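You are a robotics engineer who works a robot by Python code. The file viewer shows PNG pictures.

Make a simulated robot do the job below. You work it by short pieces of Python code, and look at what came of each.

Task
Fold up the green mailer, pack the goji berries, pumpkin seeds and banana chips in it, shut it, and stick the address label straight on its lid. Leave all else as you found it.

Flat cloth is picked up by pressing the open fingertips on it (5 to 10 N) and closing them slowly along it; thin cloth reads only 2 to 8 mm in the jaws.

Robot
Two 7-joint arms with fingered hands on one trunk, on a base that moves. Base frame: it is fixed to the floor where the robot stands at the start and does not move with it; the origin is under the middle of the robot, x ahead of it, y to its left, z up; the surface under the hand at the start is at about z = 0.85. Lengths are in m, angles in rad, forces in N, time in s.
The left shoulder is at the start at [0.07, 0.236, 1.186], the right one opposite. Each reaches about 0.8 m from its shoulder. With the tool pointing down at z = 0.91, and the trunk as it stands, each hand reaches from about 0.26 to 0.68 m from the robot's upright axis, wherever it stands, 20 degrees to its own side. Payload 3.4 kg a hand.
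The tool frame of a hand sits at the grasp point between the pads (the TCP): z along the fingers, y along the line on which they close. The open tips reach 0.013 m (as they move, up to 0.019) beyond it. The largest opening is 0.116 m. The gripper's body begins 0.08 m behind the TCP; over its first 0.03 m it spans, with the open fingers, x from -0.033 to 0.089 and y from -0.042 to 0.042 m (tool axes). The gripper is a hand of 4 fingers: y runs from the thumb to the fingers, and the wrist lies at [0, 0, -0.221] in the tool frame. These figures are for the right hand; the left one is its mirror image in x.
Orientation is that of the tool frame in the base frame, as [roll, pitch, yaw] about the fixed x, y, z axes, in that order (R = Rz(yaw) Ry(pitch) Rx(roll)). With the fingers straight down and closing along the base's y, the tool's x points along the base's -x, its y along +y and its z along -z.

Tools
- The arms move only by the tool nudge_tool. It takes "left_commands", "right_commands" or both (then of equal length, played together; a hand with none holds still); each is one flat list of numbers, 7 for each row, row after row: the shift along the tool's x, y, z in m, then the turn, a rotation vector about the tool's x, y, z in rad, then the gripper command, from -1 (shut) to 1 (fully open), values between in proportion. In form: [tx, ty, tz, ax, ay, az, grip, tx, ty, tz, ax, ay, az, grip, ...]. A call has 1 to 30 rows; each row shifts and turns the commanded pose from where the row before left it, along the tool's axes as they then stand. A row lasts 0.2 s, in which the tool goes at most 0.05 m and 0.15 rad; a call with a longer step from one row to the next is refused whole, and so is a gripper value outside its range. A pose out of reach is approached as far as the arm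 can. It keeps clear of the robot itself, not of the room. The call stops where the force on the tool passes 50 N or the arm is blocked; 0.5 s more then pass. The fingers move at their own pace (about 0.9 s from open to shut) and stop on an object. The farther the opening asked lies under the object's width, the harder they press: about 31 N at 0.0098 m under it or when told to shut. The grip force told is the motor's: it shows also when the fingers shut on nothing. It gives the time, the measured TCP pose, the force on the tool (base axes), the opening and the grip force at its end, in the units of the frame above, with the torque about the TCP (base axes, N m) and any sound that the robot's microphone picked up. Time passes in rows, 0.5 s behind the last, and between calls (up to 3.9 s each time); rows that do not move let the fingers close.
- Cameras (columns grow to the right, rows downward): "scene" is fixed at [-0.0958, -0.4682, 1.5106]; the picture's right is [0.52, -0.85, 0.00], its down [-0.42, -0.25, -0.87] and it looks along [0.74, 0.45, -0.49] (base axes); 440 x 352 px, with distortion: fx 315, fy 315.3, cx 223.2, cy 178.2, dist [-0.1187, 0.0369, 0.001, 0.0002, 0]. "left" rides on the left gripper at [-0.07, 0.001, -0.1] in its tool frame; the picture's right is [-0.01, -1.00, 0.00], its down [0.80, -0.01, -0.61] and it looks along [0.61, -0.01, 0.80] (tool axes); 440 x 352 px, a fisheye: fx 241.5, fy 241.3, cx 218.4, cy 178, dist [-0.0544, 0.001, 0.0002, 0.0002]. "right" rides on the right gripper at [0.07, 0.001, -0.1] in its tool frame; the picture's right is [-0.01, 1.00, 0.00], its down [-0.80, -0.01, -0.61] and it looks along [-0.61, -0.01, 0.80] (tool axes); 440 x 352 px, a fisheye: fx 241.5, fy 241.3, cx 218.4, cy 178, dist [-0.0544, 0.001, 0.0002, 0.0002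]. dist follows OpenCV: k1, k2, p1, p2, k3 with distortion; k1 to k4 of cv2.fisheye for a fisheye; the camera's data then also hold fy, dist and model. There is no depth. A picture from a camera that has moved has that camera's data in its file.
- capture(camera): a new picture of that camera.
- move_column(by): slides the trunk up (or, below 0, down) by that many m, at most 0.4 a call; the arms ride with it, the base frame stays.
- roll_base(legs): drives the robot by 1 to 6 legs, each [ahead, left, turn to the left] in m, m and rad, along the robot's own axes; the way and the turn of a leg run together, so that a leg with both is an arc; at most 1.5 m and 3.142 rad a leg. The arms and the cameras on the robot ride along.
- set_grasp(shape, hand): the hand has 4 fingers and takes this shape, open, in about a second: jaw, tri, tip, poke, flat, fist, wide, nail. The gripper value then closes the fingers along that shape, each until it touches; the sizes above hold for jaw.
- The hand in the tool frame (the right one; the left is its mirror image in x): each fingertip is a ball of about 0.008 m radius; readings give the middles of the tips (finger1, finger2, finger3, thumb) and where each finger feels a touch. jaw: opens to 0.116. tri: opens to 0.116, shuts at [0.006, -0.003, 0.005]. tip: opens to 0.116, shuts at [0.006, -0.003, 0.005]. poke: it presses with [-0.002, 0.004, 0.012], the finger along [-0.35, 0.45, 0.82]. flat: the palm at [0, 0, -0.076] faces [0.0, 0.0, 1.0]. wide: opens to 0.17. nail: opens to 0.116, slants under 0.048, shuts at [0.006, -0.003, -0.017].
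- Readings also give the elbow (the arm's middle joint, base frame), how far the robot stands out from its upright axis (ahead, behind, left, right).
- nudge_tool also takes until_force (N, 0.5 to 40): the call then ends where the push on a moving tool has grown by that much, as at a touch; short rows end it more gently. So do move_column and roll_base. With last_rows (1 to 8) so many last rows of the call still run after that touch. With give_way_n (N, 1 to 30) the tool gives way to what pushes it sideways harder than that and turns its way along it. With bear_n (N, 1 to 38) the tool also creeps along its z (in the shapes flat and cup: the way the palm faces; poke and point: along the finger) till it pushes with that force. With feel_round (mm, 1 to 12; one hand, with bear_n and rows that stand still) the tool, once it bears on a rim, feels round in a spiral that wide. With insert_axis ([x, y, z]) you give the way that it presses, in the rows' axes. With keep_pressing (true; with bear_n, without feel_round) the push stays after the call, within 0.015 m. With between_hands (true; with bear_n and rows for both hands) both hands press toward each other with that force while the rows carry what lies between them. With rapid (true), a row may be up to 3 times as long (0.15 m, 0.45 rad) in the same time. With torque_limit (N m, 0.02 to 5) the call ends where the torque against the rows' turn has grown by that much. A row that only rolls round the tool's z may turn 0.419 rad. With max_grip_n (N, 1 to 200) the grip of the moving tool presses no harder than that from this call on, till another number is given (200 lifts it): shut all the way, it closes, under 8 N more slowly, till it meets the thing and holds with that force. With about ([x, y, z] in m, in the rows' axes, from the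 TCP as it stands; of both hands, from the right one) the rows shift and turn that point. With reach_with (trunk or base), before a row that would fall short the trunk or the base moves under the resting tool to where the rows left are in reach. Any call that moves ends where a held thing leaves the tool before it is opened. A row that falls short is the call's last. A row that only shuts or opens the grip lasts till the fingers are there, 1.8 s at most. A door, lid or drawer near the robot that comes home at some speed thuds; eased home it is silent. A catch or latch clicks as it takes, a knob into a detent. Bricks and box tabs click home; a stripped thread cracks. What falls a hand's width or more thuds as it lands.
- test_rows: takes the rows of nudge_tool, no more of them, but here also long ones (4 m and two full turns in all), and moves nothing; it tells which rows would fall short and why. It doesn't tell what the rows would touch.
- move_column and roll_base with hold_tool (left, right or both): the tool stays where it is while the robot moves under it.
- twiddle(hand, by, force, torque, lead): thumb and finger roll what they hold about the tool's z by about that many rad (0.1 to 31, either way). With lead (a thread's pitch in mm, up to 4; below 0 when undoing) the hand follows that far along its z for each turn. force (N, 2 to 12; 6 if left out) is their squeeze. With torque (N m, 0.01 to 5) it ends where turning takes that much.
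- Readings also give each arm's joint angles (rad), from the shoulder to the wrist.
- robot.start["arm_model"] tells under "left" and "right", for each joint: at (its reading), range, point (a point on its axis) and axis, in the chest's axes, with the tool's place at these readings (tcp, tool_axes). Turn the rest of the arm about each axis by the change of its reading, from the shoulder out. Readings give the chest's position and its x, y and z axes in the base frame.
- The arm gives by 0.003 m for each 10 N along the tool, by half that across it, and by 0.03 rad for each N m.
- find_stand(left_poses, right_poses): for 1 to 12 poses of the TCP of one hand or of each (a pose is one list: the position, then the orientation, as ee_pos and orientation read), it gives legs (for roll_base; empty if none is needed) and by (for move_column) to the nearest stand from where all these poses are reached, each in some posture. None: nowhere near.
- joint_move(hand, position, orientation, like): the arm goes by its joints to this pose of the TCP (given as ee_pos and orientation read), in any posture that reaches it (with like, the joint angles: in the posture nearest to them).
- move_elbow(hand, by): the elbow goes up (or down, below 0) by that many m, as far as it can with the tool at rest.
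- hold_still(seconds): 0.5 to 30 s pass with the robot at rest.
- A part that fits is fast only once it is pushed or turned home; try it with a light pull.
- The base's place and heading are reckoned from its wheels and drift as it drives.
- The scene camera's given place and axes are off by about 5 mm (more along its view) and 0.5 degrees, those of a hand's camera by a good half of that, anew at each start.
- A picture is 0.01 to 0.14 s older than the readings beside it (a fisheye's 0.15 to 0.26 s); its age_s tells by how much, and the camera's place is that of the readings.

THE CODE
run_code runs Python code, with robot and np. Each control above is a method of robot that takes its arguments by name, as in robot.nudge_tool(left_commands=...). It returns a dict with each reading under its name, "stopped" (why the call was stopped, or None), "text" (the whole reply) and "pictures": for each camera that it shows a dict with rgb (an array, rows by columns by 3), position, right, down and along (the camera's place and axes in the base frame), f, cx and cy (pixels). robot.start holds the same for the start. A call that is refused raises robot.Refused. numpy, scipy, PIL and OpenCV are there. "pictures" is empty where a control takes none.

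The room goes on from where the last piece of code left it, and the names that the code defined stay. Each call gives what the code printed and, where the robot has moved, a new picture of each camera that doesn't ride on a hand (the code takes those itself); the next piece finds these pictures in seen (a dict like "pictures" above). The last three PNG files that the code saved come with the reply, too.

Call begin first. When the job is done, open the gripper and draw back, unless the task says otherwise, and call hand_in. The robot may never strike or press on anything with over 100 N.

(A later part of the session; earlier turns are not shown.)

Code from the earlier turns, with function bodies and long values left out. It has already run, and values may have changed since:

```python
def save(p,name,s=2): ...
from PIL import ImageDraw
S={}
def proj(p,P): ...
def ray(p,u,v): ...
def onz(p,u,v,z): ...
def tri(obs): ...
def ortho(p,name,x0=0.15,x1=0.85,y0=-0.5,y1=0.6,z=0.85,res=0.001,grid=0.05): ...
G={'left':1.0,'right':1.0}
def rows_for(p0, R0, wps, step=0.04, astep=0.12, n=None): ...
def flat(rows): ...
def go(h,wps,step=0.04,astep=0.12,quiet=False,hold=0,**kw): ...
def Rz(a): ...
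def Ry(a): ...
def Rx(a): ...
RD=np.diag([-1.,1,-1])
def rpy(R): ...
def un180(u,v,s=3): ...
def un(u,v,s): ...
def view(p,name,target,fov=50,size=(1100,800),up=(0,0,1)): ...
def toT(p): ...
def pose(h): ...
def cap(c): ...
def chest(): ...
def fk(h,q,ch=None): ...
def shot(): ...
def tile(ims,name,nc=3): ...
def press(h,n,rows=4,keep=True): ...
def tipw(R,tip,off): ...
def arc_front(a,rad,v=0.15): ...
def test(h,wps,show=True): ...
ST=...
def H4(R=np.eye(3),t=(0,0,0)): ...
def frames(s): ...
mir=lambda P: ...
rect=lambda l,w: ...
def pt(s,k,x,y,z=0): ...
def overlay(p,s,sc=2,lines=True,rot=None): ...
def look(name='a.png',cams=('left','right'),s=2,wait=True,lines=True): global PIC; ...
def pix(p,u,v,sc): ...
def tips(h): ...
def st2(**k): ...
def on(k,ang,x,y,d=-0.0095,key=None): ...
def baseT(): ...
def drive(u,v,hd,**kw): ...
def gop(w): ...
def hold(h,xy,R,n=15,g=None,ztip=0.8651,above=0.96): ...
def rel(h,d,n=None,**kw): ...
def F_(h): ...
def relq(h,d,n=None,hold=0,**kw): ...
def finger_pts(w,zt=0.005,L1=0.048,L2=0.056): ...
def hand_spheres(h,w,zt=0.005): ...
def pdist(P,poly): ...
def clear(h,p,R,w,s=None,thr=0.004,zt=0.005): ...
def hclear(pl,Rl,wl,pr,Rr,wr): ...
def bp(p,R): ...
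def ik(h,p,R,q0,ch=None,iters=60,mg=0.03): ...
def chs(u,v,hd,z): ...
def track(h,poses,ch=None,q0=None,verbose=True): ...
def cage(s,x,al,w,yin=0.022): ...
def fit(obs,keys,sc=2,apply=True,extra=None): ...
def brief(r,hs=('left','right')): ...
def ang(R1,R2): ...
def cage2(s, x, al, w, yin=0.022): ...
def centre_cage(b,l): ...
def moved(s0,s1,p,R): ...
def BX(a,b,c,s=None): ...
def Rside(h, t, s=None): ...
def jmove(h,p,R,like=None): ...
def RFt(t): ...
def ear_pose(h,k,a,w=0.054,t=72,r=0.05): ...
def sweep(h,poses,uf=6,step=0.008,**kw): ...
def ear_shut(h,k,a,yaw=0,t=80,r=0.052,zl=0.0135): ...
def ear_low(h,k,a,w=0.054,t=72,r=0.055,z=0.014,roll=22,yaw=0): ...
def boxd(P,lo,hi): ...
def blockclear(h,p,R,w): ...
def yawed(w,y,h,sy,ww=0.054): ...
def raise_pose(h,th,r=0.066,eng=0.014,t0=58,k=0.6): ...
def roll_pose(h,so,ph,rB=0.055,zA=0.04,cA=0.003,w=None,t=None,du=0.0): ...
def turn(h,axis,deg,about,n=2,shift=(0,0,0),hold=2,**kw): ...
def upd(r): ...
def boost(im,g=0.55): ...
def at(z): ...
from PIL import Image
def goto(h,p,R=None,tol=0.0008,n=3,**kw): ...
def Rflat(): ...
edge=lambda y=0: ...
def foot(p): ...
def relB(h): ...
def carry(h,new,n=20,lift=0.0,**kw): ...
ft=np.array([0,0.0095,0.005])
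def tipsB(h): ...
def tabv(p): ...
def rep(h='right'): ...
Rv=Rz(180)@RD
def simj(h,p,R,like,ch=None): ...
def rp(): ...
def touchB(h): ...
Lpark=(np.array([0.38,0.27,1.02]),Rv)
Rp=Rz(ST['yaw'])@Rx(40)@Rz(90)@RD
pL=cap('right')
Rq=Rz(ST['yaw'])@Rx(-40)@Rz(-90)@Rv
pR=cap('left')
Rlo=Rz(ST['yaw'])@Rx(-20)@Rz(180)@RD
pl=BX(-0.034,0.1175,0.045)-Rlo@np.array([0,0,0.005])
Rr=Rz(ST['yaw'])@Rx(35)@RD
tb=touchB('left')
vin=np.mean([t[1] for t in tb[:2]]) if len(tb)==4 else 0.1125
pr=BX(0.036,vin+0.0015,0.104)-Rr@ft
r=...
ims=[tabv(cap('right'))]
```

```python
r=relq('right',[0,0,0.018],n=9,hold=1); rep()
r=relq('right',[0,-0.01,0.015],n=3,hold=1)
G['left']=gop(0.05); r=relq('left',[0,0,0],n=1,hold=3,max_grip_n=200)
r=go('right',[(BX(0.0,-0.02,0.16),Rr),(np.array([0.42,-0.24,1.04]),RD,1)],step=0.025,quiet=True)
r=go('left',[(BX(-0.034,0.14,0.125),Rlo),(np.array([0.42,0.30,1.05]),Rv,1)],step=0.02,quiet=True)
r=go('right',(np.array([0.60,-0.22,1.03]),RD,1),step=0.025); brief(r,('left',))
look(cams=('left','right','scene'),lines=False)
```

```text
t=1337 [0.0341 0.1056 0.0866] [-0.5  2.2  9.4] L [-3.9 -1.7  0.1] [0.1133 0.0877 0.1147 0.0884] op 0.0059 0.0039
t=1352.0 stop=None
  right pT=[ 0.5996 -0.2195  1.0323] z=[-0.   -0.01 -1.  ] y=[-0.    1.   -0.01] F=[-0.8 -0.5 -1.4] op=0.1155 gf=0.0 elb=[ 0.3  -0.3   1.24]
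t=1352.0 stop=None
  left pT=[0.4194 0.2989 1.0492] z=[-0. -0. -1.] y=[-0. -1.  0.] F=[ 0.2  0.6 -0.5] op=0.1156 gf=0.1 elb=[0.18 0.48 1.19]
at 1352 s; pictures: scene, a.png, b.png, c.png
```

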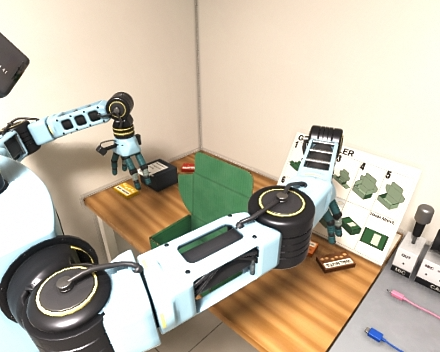

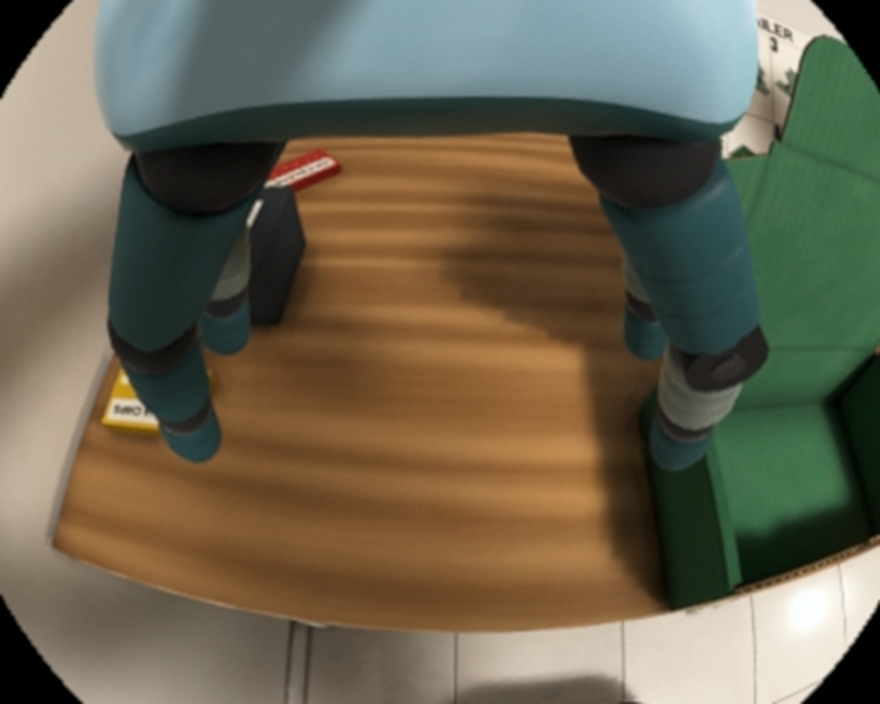

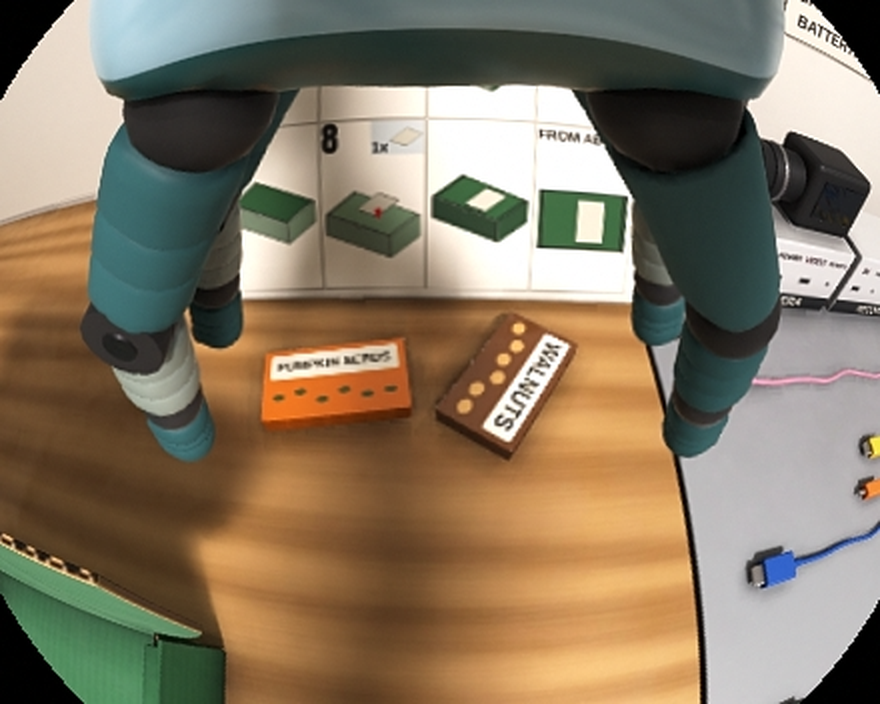

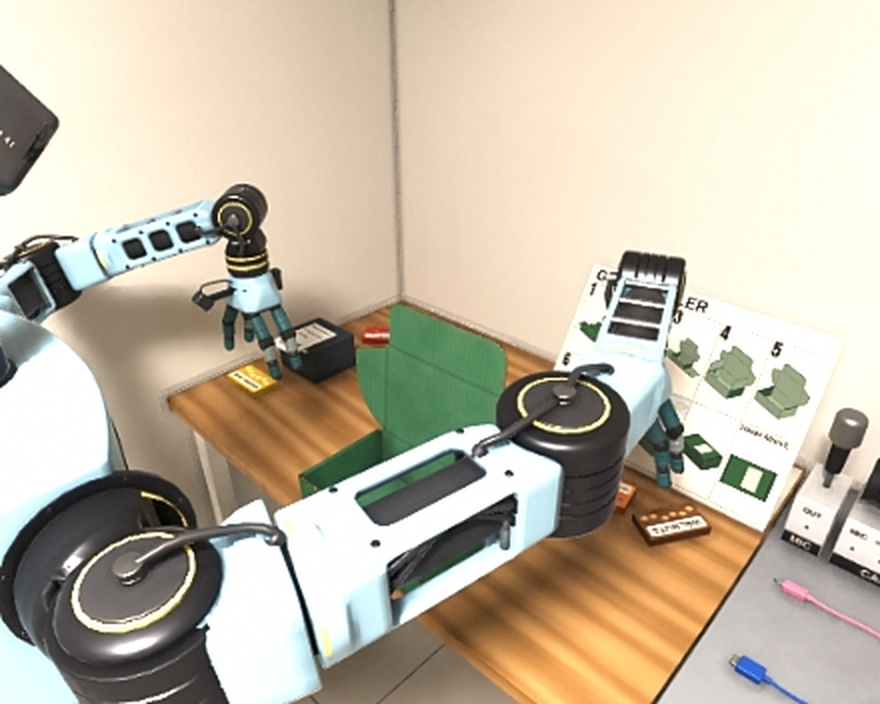

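```python
p=PIC['right']
def Z(p,u,v,z,sc=2): return onz(p,*pix(p,u,v,sc),z)
for z in (0.866,0.87):
    c=np.array([Z(p,u,v,z) for u,v in [(266,353),(404,340),(411,407),(262,420)]]); print(z,c[:,:2].round(4).tolist(),[round(np.linalg.norm(c[i]-c[(i+1)%4]),4) for i in range(4)])
print([Z(p,u,v,0.85).round(4) for u,v in [(410,418),(263,431)]])
view(p,'a.png',Z(p,540,215,0.9),fov=36,size=(1100,700))
view(PIC['left'],'b.png',(0.80,0.47,0.86),fov=20,size=(900,600))
```

```text
0.866 [[0.7251, -0.0947], [0.7364, -0.1946], [0.6826, -0.201], [0.6706, -0.1029]] [np.float64(0.1005), np.float64(0.0542), np.float64(0.0989), np.float64(0.0551)]
0.87 [[0.7222, -0.0966], [0.7333, -0.1949], [0.6803, -0.2013], [0.6685, -0.1046]] [np.float64(0.099), np.float64(0.0534), np.float64(0.0974), np.float64(0.0542)]
[array([ 0.6833, -0.1996,  0.85  ]), array([ 0.6706, -0.0983,  0.85  ])]
at 1352 s; pictures: a.png, b.png
```

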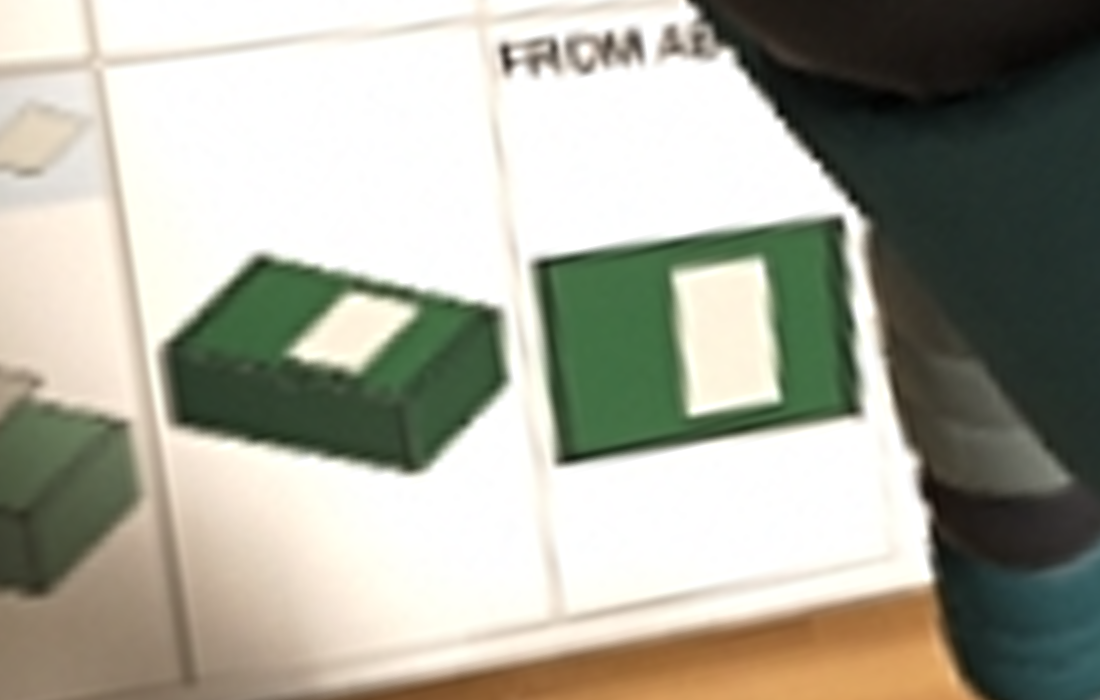

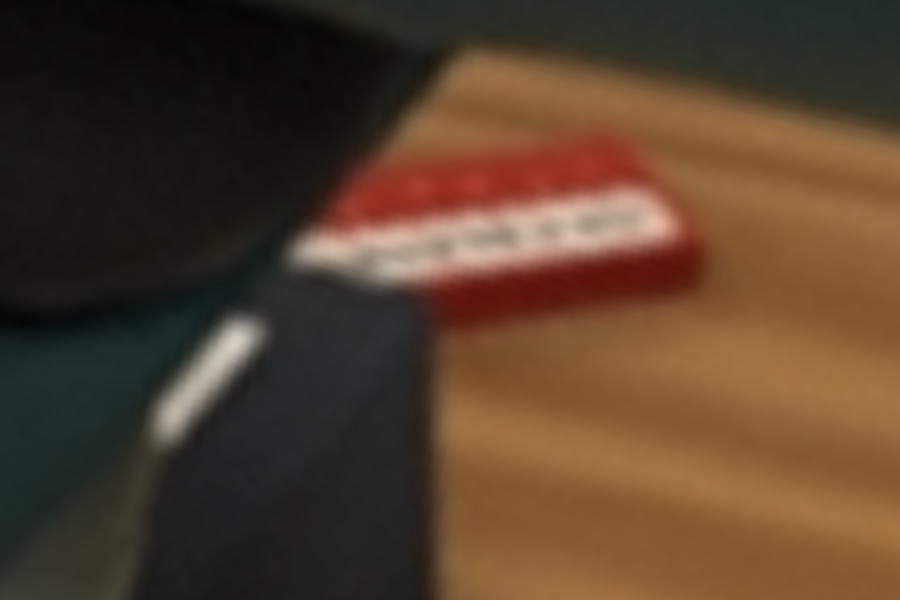

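```python
PUMP=dict(c=np.array([0.7037,-0.148,0.85]),yaw=6.7)
r=go('right',[(np.array([0.58,-0.28,1.04]),RD,gop(0.06)),(np.array([0.36,-0.27,1.04]),RD)],step=0.03,quiet=True)
upd(robot.hold_still(seconds=0.5)); pb=cap('right')
W=[(np.array([0.44,0.40,1.05]),Rv)]
test('left',W); track('left',W+[(np.array([0.66,0.42,1.03]),Ry(-18)@Rz(10)@Rv)])
r=go('left',W,step=0.03); upd(robot.hold_still(seconds=0.5)); pa=cap('left')
r=go('left',(np.array([0.66,0.42,1.03]),Ry(-18)@Rz(10)@Rv),step=0.03); upd(robot.hold_still(seconds=0.5)); pc=cap('left')
overlay(pa,ST,2,False).save('a.png'); overlay(pc,ST,2,False).save('b.png'); overlay(pb,ST,2,True).save('c.png')
```

```text
every row is in reach
   left 0 [ 1.28  1.22 -1.08  1.66 -1.65  1.8   1.98] elb [0.16 0.49 1.21] wr [0.44 0.4  1.27]
   left 0 [ 1.52  0.45 -1.11  0.3  -1.95  1.34  1.56] elb [0.3  0.34 1.23] wr [0.59 0.42 1.24]
t=1357.1 stop=None
  left pT=[0.4398 0.402  1.0535] z=[-0. -0. -1.] y=[-0. -1.  0.] F=[0.5 0.  0.4] op=0.1156 gf=0.0 elb=[0.16 0.49 1.2 ]
t=1360.6 stop=None
  left pT=[0.6597 0.4176 1.0276] z=[ 0.31  0.01 -0.95] y=[ 0.17 -0.98  0.05] F=[ 0.6  0.2 -0.5] op=0.1156 gf=0.0 elb=[0.29 0.35 1.22]
at 1361 s; pictures: scene, a.png, b.png, c.png
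```

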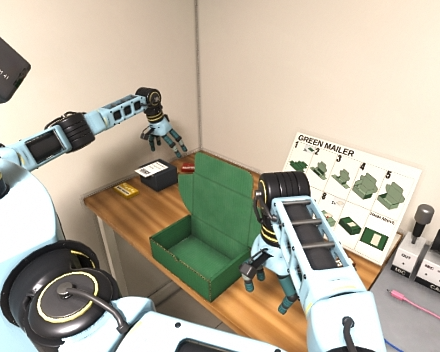

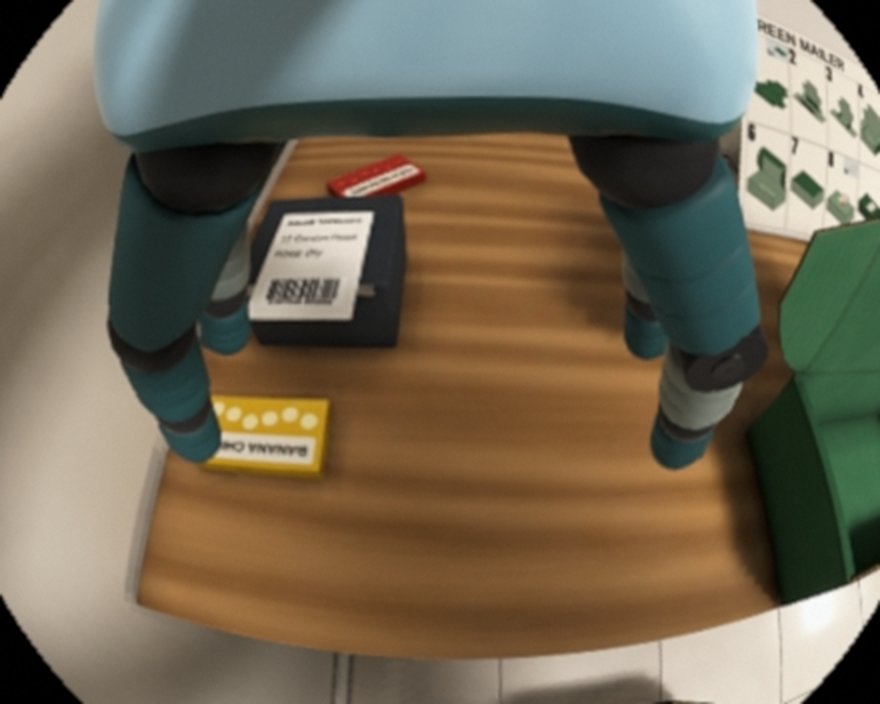

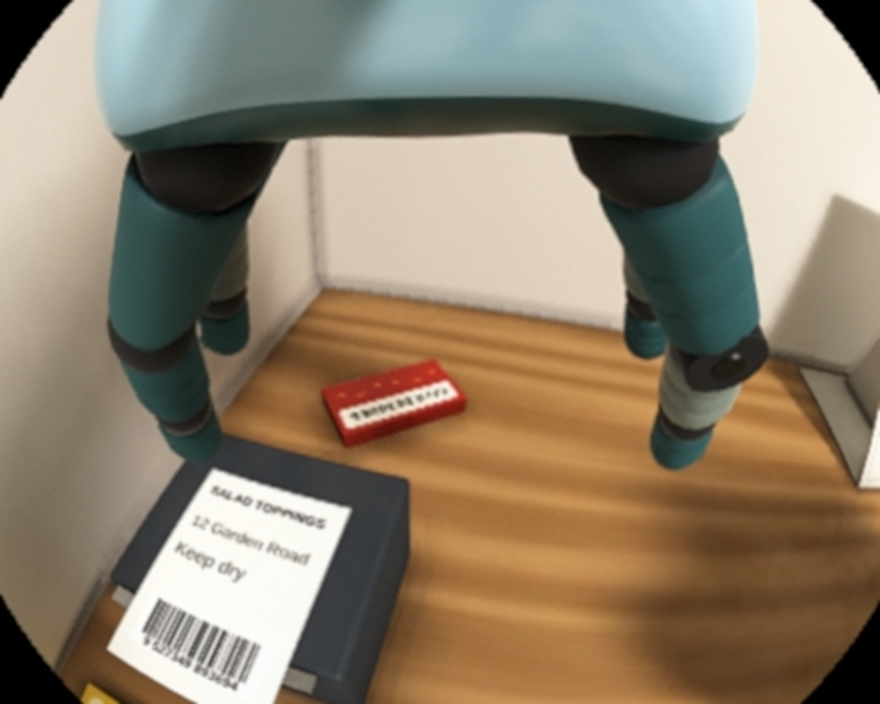

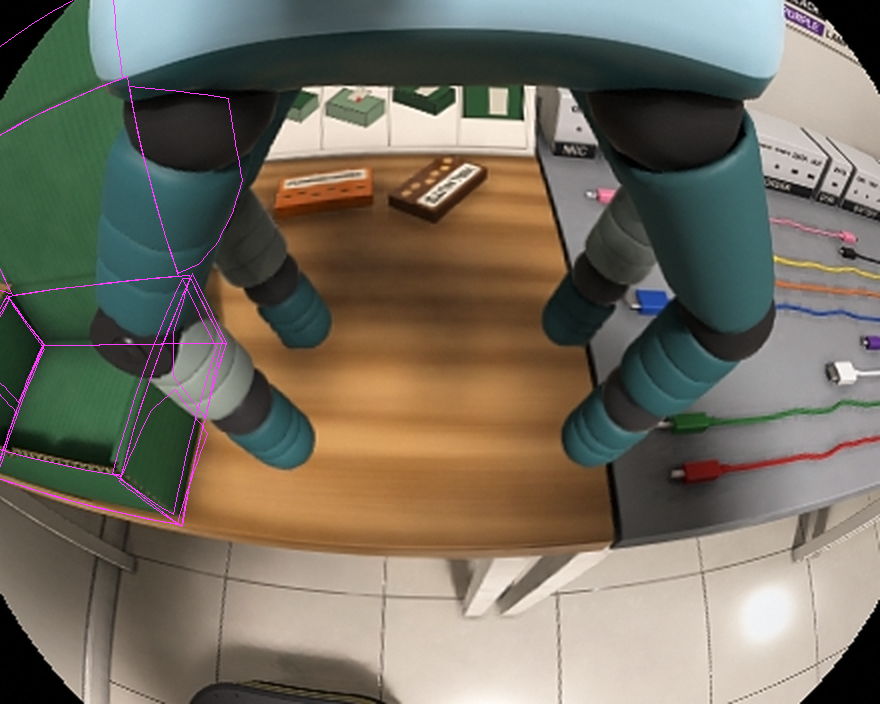

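```python
im=ortho(pc,None,0.74,0.88,0.40,0.56,z=0.866,res=0.0002,grid=0.02); im2=ortho(pc,None,0.74,0.88,0.40,0.56,z=0.866,res=0.0002,grid=0).rotate(140,Image.BICUBIC)
tile([im,im2],'a.png',2)
ortho(pa,'b.png',0.44,0.58,0.46,0.66,z=0.866,res=0.00025,grid=0.02)
g=np.array([Z(pc,u,v,0.866) for u,v in [(322,389),(436,361),(466,398),(343,434)]]); print(g[:,:2].round(4).tolist(),[round(np.linalg.norm(g[i]-g[(i+1)%4]),4) for i in range(4)],g.mean(0)); print(Z(pc,346,446,0.85),Z(pc,466,409,0.85))
for a_,b_ in [((283,213),(215,468)),((375,212),(351,506)),((249,318),(108,646)),((403,196),(409,479))]:
    print(tri([(pa,*pix(pa,*a_,2)),(pc,*pix(pc,*b_,2))]))
```

```text
[[0.8205, 0.5331], [0.877, 0.4556], [0.8371, 0.4253], [0.7793, 0.5017]] [np.float64(0.0959), np.float64(0.0501), np.float64(0.0958), np.float64(0.0518)] [0.8285 0.4789 0.866 ]
[0.783  0.5022 0.85  ] [0.8427 0.4247 0.85  ]
(array([0.6864, 0.536 , 0.9208]), [array([0.1, 0. ]), array([-0.1, -0.1])])
(array([0.6868, 0.4593, 0.918 ]), [array([1.5, 0.5]), array([-2.6, -1.3])])
(array([0.5725, 0.5361, 0.92  ]), [array([2.1, 1.2]), array([-3.1, -2.8])])
(array([0.7119, 0.4378, 0.9157]), [array([1.3, 0.2]), array([-2.1, -0.8])])
at 1361 s; pictures: a.png, b.png
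```

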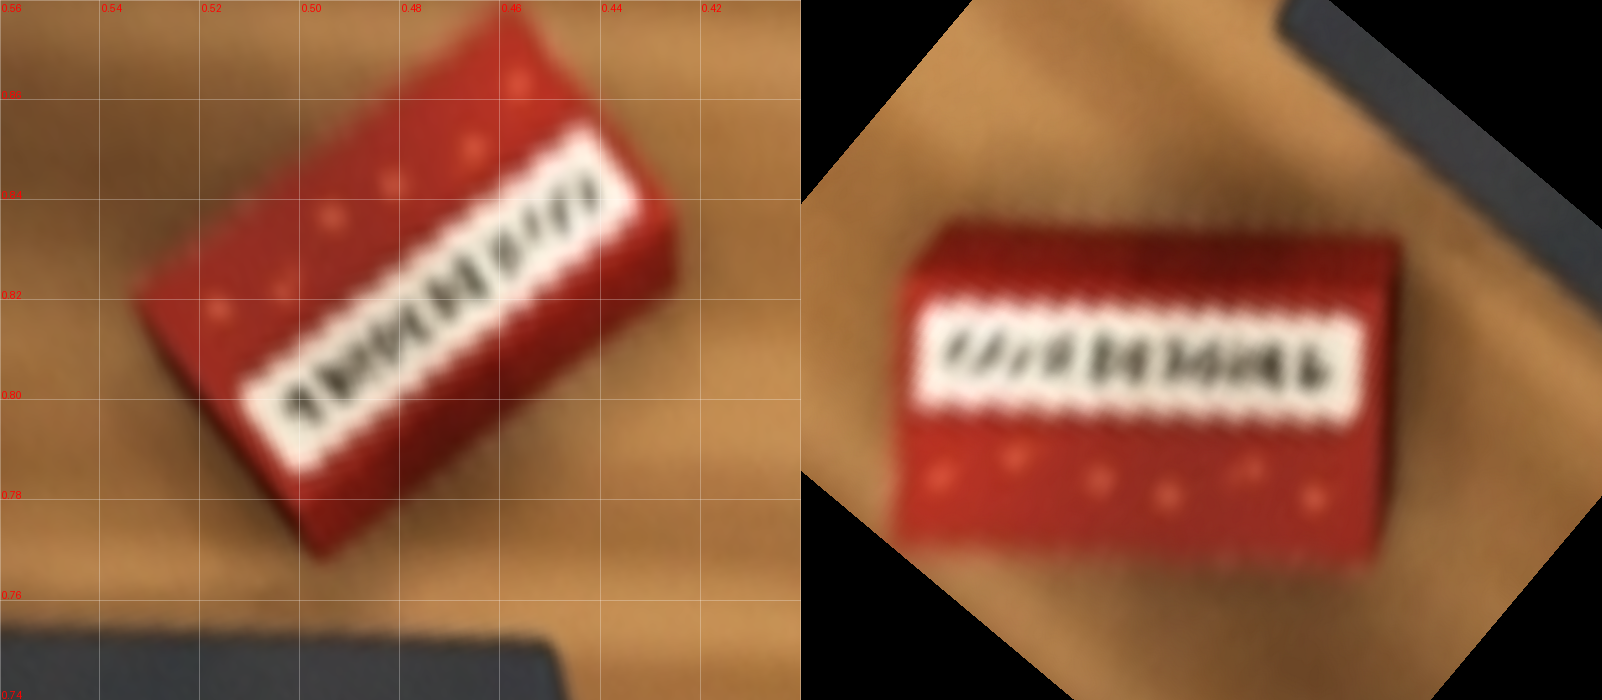

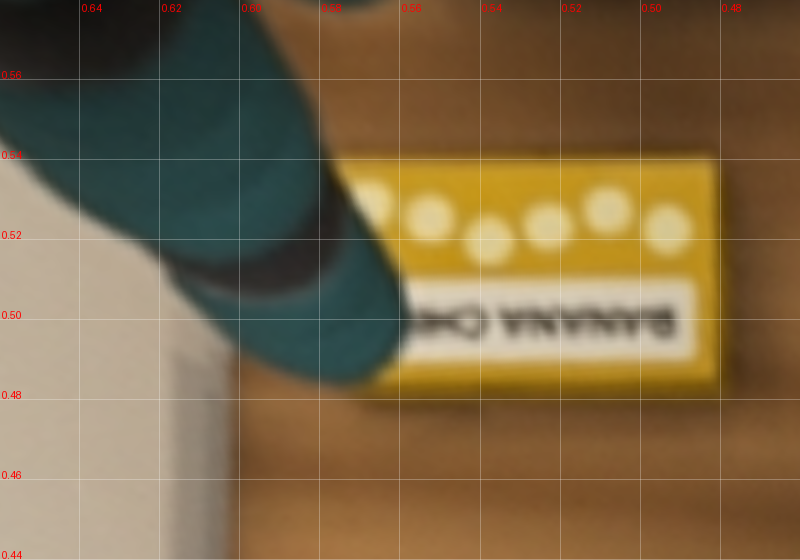

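```python
GOJI=dict(c=np.array([0.8305,0.479,0.85]),yaw=36.6)
r=go('left',(np.array([0.45,0.34,1.05]),Rv),step=0.03,quiet=True)
Rb=Rz(125)@Ry(-25)@RD
test('right',[(np.array([0.38,-0.30,1.04]),Rz(62)@RD),(np.array([0.36,-0.30,1.04]),Rb)]); track('right',[(np.array([0.38,-0.30,1.04]),Rz(62)@RD),(np.array([0.36,-0.30,1.04]),Rb)])
```

```text
every row is in reach
   right 0 [ 1.64  1.3  -1.5   2.04 -1.5   1.68  1.24] elb [ 0.14 -0.48  1.23] wr [ 0.38 -0.3   1.26]
   right 0 [ 1.55  1.33 -1.48  1.8  -1.12  1.7  -0.1 ] elb [ 0.13 -0.49  1.22] wr [ 0.41 -0.38  1.24]
at 1364 s; pictures: scene
```

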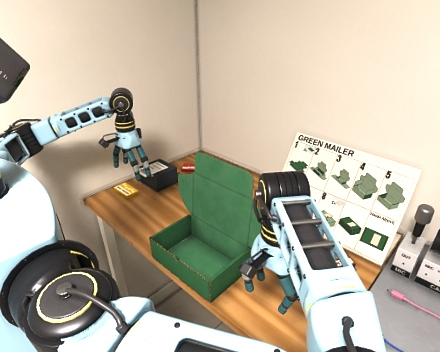

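```python
r=go('right',[(np.array([0.38,-0.32,1.04]),Rz(62)@RD,1),(np.array([0.36,-0.32,1.04]),Rb)],step=0.03)
look(cams=('right',),lines=False); pk=PIC['right']; print(pk['position'],baseT(),S['stands out'],S['chest position'])
im=overlay(pk,ST,2,False); d=ImageDraw.Draw(im)
u0,v0,_=baseT()
for du,col in ((0.1,'red'),(0.15,'yellow'),(0.2,'cyan')):
    for dv in (0,):
        P=np.array([[u0+du,v0+dv,z] for z in np.linspace(0.3,1.3,21)]); uv=proj(pk,P); uv=(np.array([439,351])-uv if pk['down'][2]>0 else uv)*2
        d.line([tuple(x) for x in uv],fill=col)
        for z,x in zip(np.linspace(0.3,1.3,21)[::2],uv[::2]): d.text(tuple(x),'%.1f'%z,fill=col)
im.save('a.png')
```

```text
t=1368.7 stop=None
  right pT=[ 0.3619 -0.3198  1.0413] z=[-0.24  0.35 -0.91] y=[-0.82 -0.57 -0.01] F=[-0.5 -0.2  0.7] op=0.1156 gf=0.0 elb=[ 0.12 -0.49  1.22]
[ 0.421  -0.4064  1.102 ] (np.float64(-0.029531028495154422), np.float64(0.007626818210654925), np.float64(-0.20400103628653454)) [0.529, 0.263, 0.539, 0.56] [-0.0262, 0.0138, 1.2211]
at 1369 s; pictures: scene, a.png
```

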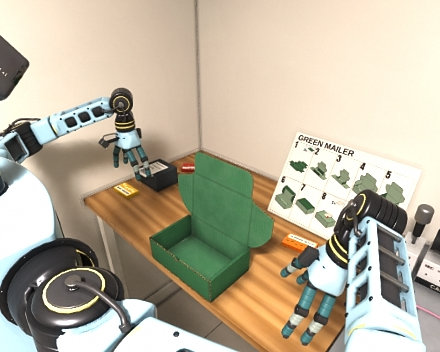

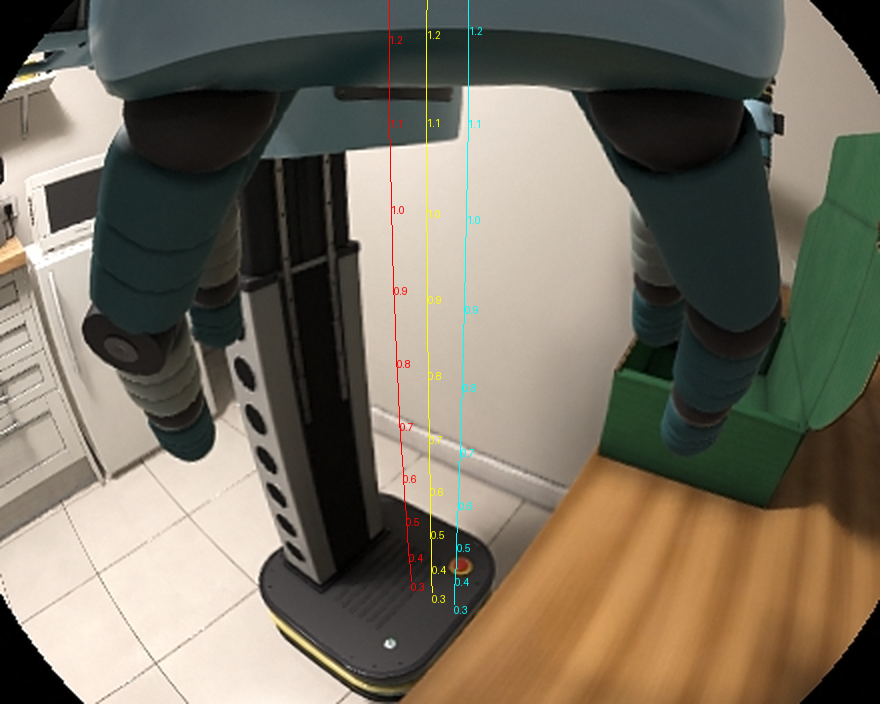

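```python
Rg=Rz(GOJI['yaw']-90)@Rz(180)@RD
r=go('right',(np.array([0.22,-0.42,1.06]),Rz(60)@RD,gop(0.05)),step=0.03)
r=go('left',(np.array([0.56,0.32,1.03]),Rg,gop(0.085)),step=0.03)
print(S['left_joint angles'])
for b in ((0.19,0.10),(0.21,0.12)):
    print(b); track('left',[(np.array([0.56+b[0]+0.03,0.32+b[1]-0.008,1.03]),Rg),(GOJI['c']+[0,0,0.10],Rg),(GOJI['c']+[0,0,0.015],Rg)],chs(b[0],b[1],0,1.218))
```

```text
t=1372.6 stop=None
  right pT=[ 0.2204 -0.419   1.0596] z=[-0. -0. -1.] y=[-0.87  0.5  -0.  ] F=[ 0.  -0.1 -0.6] op=0.0495 gf=0.0 elb=[-0.07 -0.48  1.23]
t=1375.1 stop=None
  left pT=[0.5612 0.3214 1.0284] z=[ 0. -0. -1.] y=[-0.8  -0.59  0.  ] F=[ 0.3  0.3 -0.8] op=0.0846 gf=0.0 elb=[0.27 0.4  1.2 ]
[1.426, 0.681, -1.175, 1.07, -1.819, 1.775, 0.979]
(0.19, 0.1)
   left 0 [ 1.43  0.66 -1.18  1.04 -1.82  1.77  0.97] elb [0.49 0.48 1.2 ] wr [0.78 0.41 1.25]
   left 12 [ 1.47  0.28 -1.22  0.06 -1.91  1.49  0.42] elb [0.52 0.42 1.19] wr [0.82 0.48 1.17]
   left 24 [ 1.32  0.29 -1.23  0.1  -1.88  1.34  0.44] elb [0.51 0.43 1.15] wr [0.8  0.47 1.09]
(0.21, 0.12)
   left 0 [ 1.43  0.66 -1.18  1.04 -1.82  1.77  0.97] elb [0.51 0.5  1.2 ] wr [0.8  0.43 1.25]
   left 0 [ 1.38  0.52 -1.22  0.59 -1.87  1.57  0.69] elb [0.53 0.47 1.18] wr [0.83 0.48 1.17]
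   left 2 [ 1.3   0.31 -1.23  0.2  -1.87  1.36  0.51] elb [0.54 0.41 1.16] wr [0.83 0.48 1.09]
at 1375 s; pictures: scene
```

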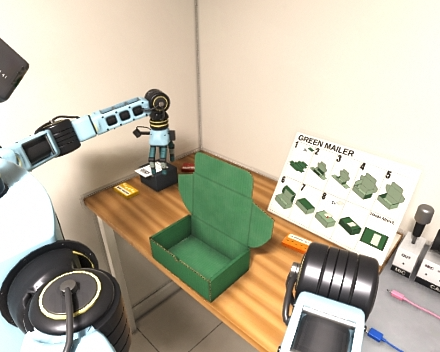

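```python
print(S['stands out'])
drive(0.20,0.11,-15)
W=[(np.array([0.80,0.44,1.0]),Rg),(GOJI['c']+[0,0,0.10],Rg)]
track('left',W+[(GOJI['c']+[0,0,0.015],Rg)]); test('left',W+[(GOJI['c']+[0,0,0.015],Rg)])
```

```text
[0.664, 0.263, 0.457, 0.549]
t=1378.3 stop=None
  left pT=[0.8555 0.252  1.0296] z=[ 0. -0. -1.] y=[-0.94 -0.35 -0.  ] F=[ 0.1  0.  -0.3] op=0.0846 gf=0.0 elb=[0.59 0.41 1.2 ]
  right pT=[ 0.3262 -0.368   1.0598] z=[-0. -0. -1.] y=[-0.7   0.72  0.  ] F=[ 0.2  0.6 -0.7] op=0.0495 gf=0.1 elb=[ 0.03 -0.34  1.23]
(np.float64(0.2053583266290583), np.float64(0.11316942026940398), np.float64(-15.788453063844926)) [0.664, 0.263, 0.457, 0.549]
   left 0 [ 1.23  1.23 -1.11  1.37 -1.71  1.68  1.02] elb [0.51 0.53 1.19] wr [0.8  0.44 1.22]
   left 0 [ 1.19  1.13 -1.14  1.07 -1.75  1.57  0.83] elb [0.53 0.51 1.18] wr [0.83 0.48 1.17]
   left 0 [ 1.06  1.04 -1.18  0.94 -1.74  1.38  0.78] elb [0.53 0.49 1.15] wr [0.83 0.48 1.09]
every row is in reach
at 1378 s; pictures: scene
```

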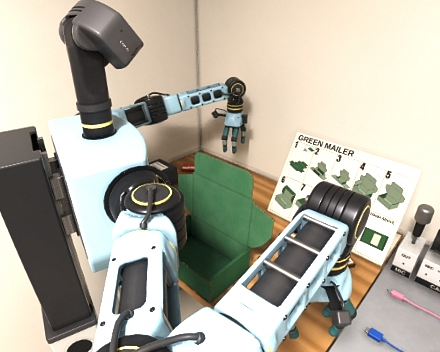

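```python
r=go('left',[(np.array([0.85,0.38,0.99]),Rg),(GOJI['c']+[0,0,0.085],Rg)],step=0.025); print(S['stands out'])
look(cams=('left',),lines=False); p=PIC['left']
im=ortho(p,None,0.76,0.90,0.40,0.56,z=0.865,res=0.0002,grid=0.02); im2=ortho(p,None,0.76,0.90,0.40,0.56,z=0.865,res=0.0002,grid=0).rotate(143,Image.BICUBIC)
tile([im,im2],'b.png',2)
```

```text
t=1381.0 stop=None
  left pT=[0.8305 0.4804 0.9348] z=[-0.   -0.01 -1.  ] y=[-0.8  -0.59  0.01] F=[-0.3  0.1  0. ] op=0.0846 gf=0.1 elb=[0.53 0.51 1.17]
[0.568, 0.263, 0.598, 0.549]
at 1382 s; pictures: scene, a.png, b.png
```

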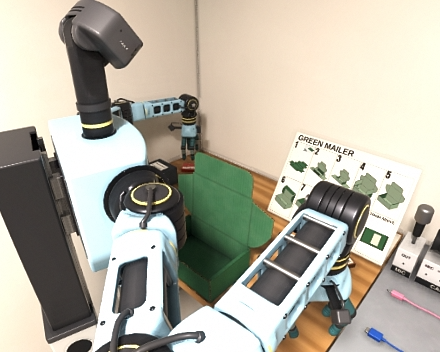

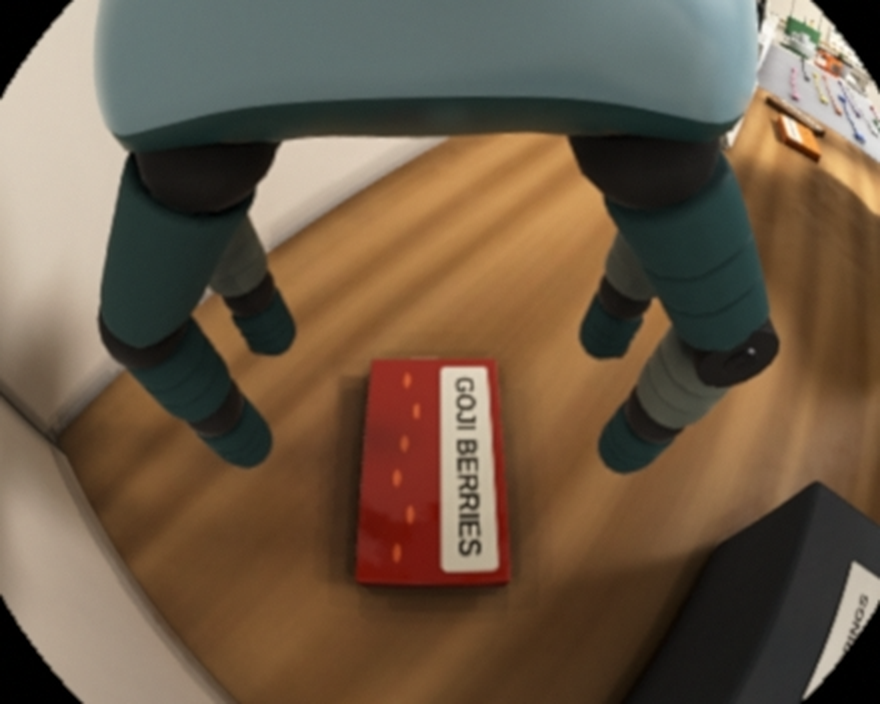

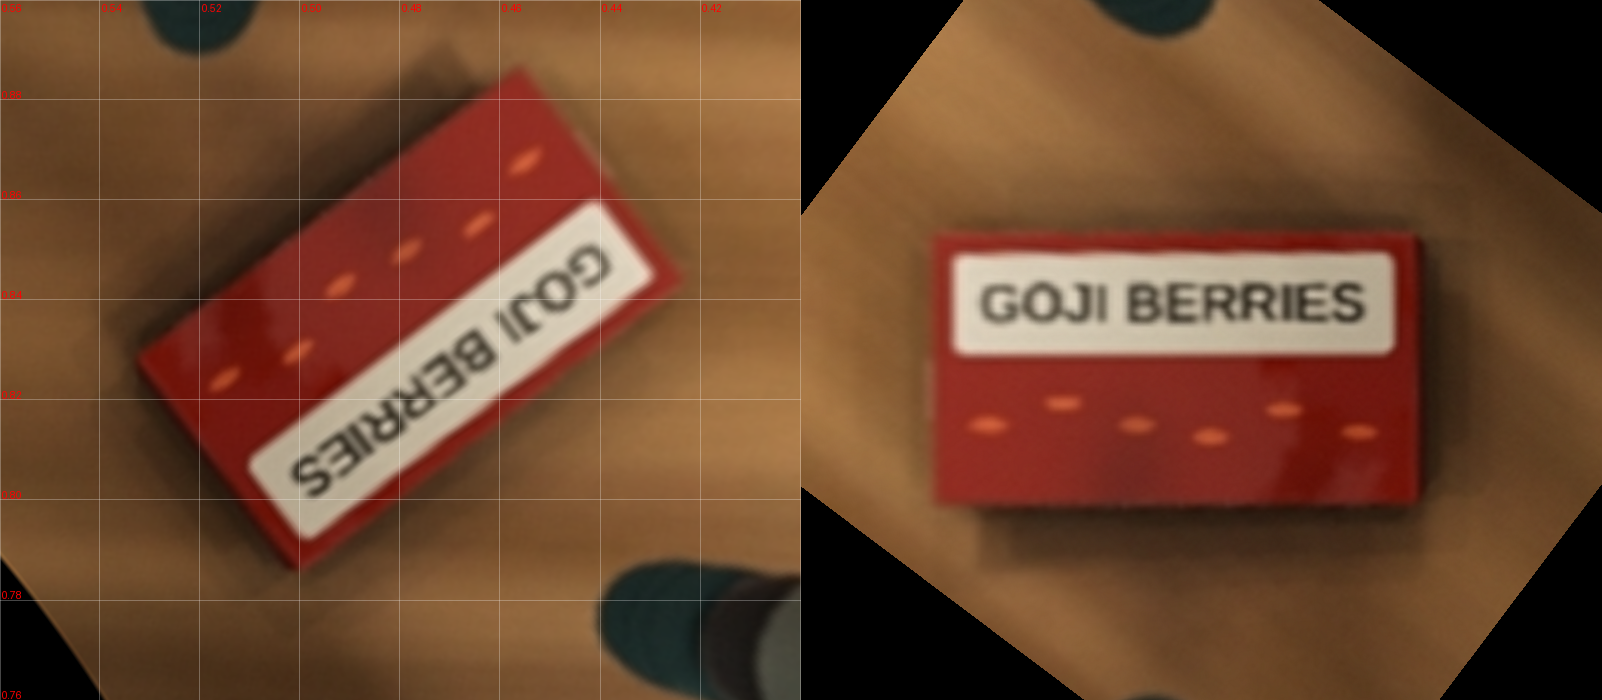

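```python
c=np.array([0.8361,0.478,0.85])
r=goto('left',c+[0,0,0.04],Rg,step=0.012)
r=go('left',(c+[0,0,0.0145],Rg,gop(0.078)),step=0.005,until_force=4)
r=upd(robot.nudge_tool(left_commands=[0,0,0,0,0,0,-1]*6,max_grip_n=12)); G['left']=-1; brief(r,('left',)); zg=pose('left')[0][2]
r=relq('left',[0,0,0.03],n=4,hold=1); brief(r,('left',))
look(cams=('left',),lines=False)
```

```text
t=1385.5 stop=None
  left pT=[0.8401 0.4787 0.8639] z=[ 0.   -0.01 -1.  ] y=[-0.8  -0.59  0.  ] F=[-0.5 -1.1  0.6] op=0.0778 gf=0.1 elb=[0.54 0.49 1.15]
t=1387.6 stop=None
  left pT=[0.8402 0.479  0.8638] z=[ 0. -0. -1.] y=[-0.81 -0.59 -0.  ] F=[0.1 0.7 0.6] op=0.0496 gf=11.9 elb=[0.54 0.49 1.15]
  | left_touch: [[-0.0189, 0.0293, 0.0039], [0.0184, 0.0286, 0.0038], [0.0197, -0.0269, 0.0055], [-0.0195, -0.0271, 0.0039]]
t=1389.0 stop=None
  left pT=[0.8405 0.4804 0.8949] z=[ 0. -0. -1.] y=[-0.81 -0.59 -0.  ] F=[ 0.8 -0.4 -0.4] op=0.0496 gf=11.5 elb=[0.54 0.5  1.16]
  | left_touch: [[-0.0185, 0.0294, 0.0037], [0.0179, 0.0291, 0.0039], [0.0191, -0.0271, 0.0047], [-0.0184, -0.0273, 0.0041]]
at 1389 s; pictures: scene, a.png
```

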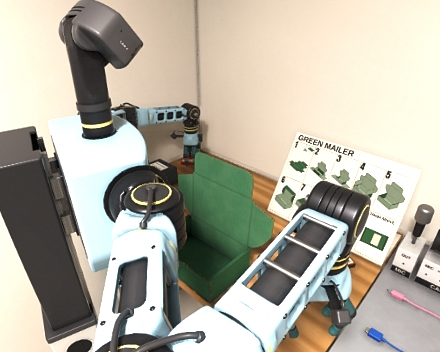

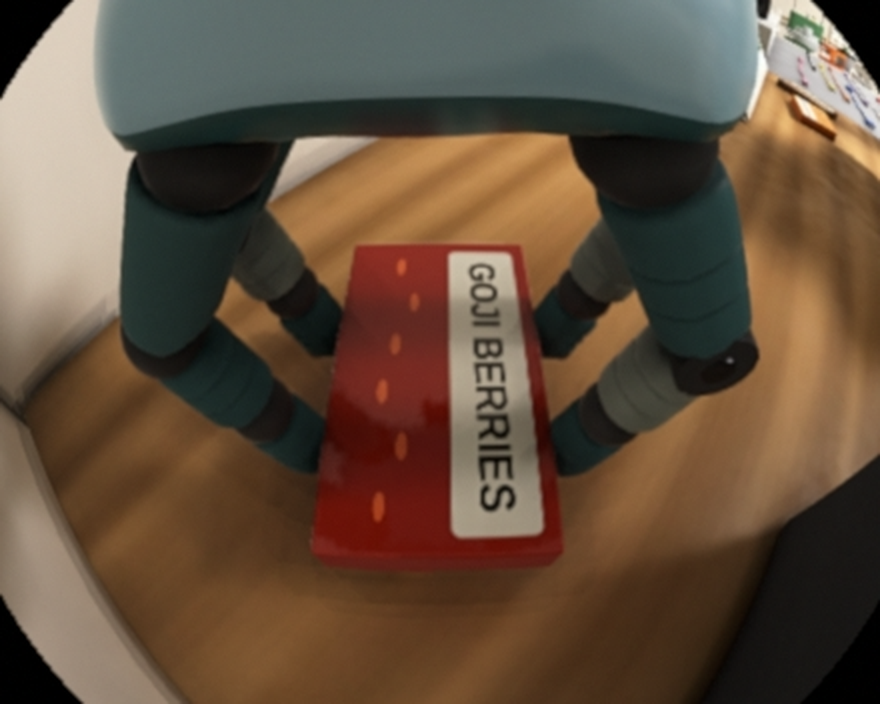

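```python
r=go('left',[(np.array([0.84,0.46,0.97]),Rg),(np.array([0.85,0.27,1.02]),Rz(-15)@Rg)],step=0.025)
u0,v0,h0=baseT(); drive(u0,v0,0); drive(-0.02,0.0,0)
Rv=Rz(180)@RD
r=go('left',[(np.array([0.44,0.31,1.01]),Rz(-20)@Rv),(np.array([0.42,0.20,1.0]),Rv),(BX(-0.01,0.036,0.135),Rv)],step=0.025)
look(cams=('left',),lines=True)
```

```text
t=1392.5 stop=None
  left pT=[0.8485 0.2679 1.0234] z=[-0.  0. -1.] y=[-0.93 -0.37 -0.  ] F=[-0.2  0.6 -1.1] op=0.0495 gf=11.9 elb=[0.59 0.42 1.19]
  | left_touch: [[-0.0189, 0.0285, 0.0047], [0.0178, 0.0279, 0.0042], [0.0187, -0.0264, 0.005], [-0.019, -0.0275, 0.0037]]
t=1394.0 stop=None
  left pT=[0.7772 0.4476 1.0224] z=[-0.  0. -1.] y=[-0.78 -0.63  0.  ] F=[ 0.2  0.8 -1.4] op=0.0495 gf=11.7 elb=[0.49 0.52 1.19]
  right pT=[ 0.4609 -0.311   1.0606] z=[-0. -0. -1.] y=[-0.88  0.48  0.  ] F=[0.1 1.6 0.1] op=0.0495 gf=0.1 elb=[ 0.17 -0.37  1.23]
  | left_touch: [[-0.0186, 0.0289, 0.0039], [0.0185, 0.0285, 0.0047], [0.0187, -0.0271, 0.0053], [-0.0185, -0.0273, 0.0042]]
(np.float64(0.20369924888007107), np.float64(0.11087432527729245), np.float64(0.8846187744620284)) [0.648, 0.263, 0.471, 0.55]
t=1397.1 stop=None
  left pT=[0.5623 0.3245 1.0207] z=[-0.  0. -1.] y=[-0.79 -0.61  0.  ] F=[ 0.9 -0.  -1.4] op=0.0496 gf=11.5 elb=[0.27 0.4  1.19]
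  right pT=[ 0.2314 -0.4277  1.0597] z=[-0.01 -0.   -1.  ] y=[-0.86  0.5   0.  ] F=[-0.1  0.8 -0.8] op=0.0495 gf=0.0 elb=[-0.06 -0.49  1.23]
  | left_touch: [[-0.0189, 0.0291, 0.0042], [0.018, 0.0275, 0.0042], [0.0186, -0.0269, 0.0044], [-0.0189, -0.026, 0.004]]
(np.float64(-0.01997026639790085), np.float64(-0.0012800234360635986), np.float64(-0.20400103628653454)) [0.649, 0.263, 0.471, 0.549]
t=1401.7 stop=None
  left pT=[0.4256 0.0599 0.9848] z=[ 0.  0. -1.] y=[-0. -1. -0.] F=[0.7 0.1 0.2] op=0.0497 gf=11.8 elb=[0.3  0.33 1.14]
  | left_touch: [[-0.0188, 0.029, 0.0046], [0.0188, 0.0283, 0.0045], [0.0187, -0.0268, 0.0037], [-0.0179, -0.0273, 0.004]]
at 1402 s; pictures: scene, a.png
```

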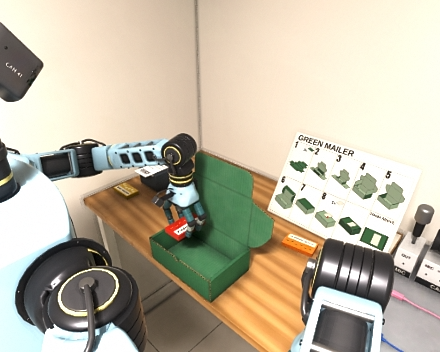

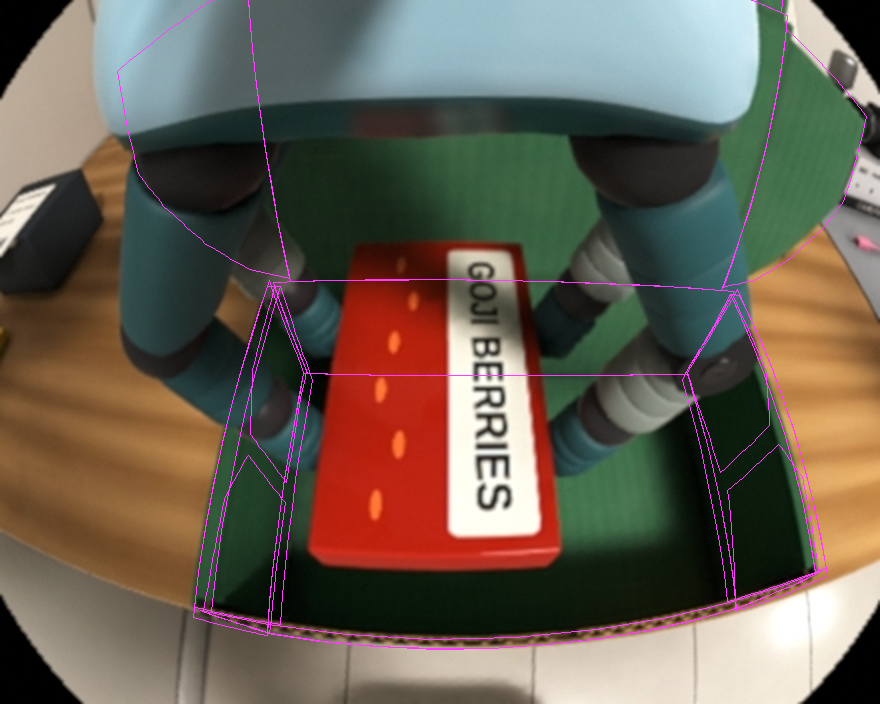

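```python
def inhand(h,p,u,v,zt):
    P,R=pose(h); w=R.T@ray(p,*pix(p,u,v,2)); c=R.T@(p['position']-P); return (c+w*(zt-c[2])/w[2]).round(4)
a_,b_=inhand('left',PIC['left'],435,553,-0.002),inhand('left',PIC['left'],438,243,-0.002); print(a_,b_); off=(a_+b_)/2
tgt=BX(0.008,0.037,0)-Rv@np.array([off[0],off[1],0])
r=goto('left',tgt+[0,0,0.11],Rv,step=0.015)
r=go('left',(tgt+[0,0,0.03],Rv),step=0.012,hold=1); r=goto('left',tgt+[0,0,0.026],Rv,step=0.004)
r=relq('left',[0,0,-0.016],n=8,until_force=2.5); brief(r,('left',))
G['left']=gop(0.066); r=relq('left',[0,0,0.001],n=1,hold=3); brief(r,('left',))
r=relq('left',[0,0,0.03],n=4); r=relq('left',[0,0,0.09],n=5,hold=1)
look(cams=('left',),lines=False)
```

```text
[-0.0479 -0.0021 -0.002 ] [ 0.0444 -0.0026 -0.002 ]
t=1406.6 stop=None
  left pT=[0.4443 0.0575 0.8808] z=[ 0. -0. -1.] y=[-0. -1.  0.] F=[-0.3  0.3 -0.3] op=0.0497 gf=12.0 elb=[0.28 0.32 1.1 ]
  | left_touch: [[-0.0197, 0.0282, 0.0047], [0.0196, 0.0276, 0.0046], [0.0186, -0.0266, 0.0042], [-0.0182, -0.0274, 0.0043]]
   NEW stopped in row 8 (left hand) the force on the tool changed by as much as was asked; the commanded pose now lies on the row's line, as far along as the tool got
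t=1411.0 stop=stopped in row 8 (left hand): the force on the tool changed by as much as w
  left pT=[0.4453 0.0583 0.8671] z=[-0.01  0.   -1.  ] y=[ 0. -1. -0.] F=[ 0.3 -0.6  0.5] op=0.0497 gf=11.8 elb=[0.28 0.32 1.1 ]
  | left_touch: [[-0.019, 0.0284, 0.0034], [0.0181, 0.029, 0.0035], [0.0196, -0.0282, 0.0046], [-0.019, -0.0271, 0.0036]]
t=1411.9 stop=None
  left pT=[0.4453 0.0583 0.8672] z=[-0.01 -0.   -1.  ] y=[-0. -1.  0.] F=[ 0.  -0.1  0.8] op=0.0661 gf=0.1 elb=[0.28 0.32 1.1 ]
at 1415 s; pictures: scene, a.png
```

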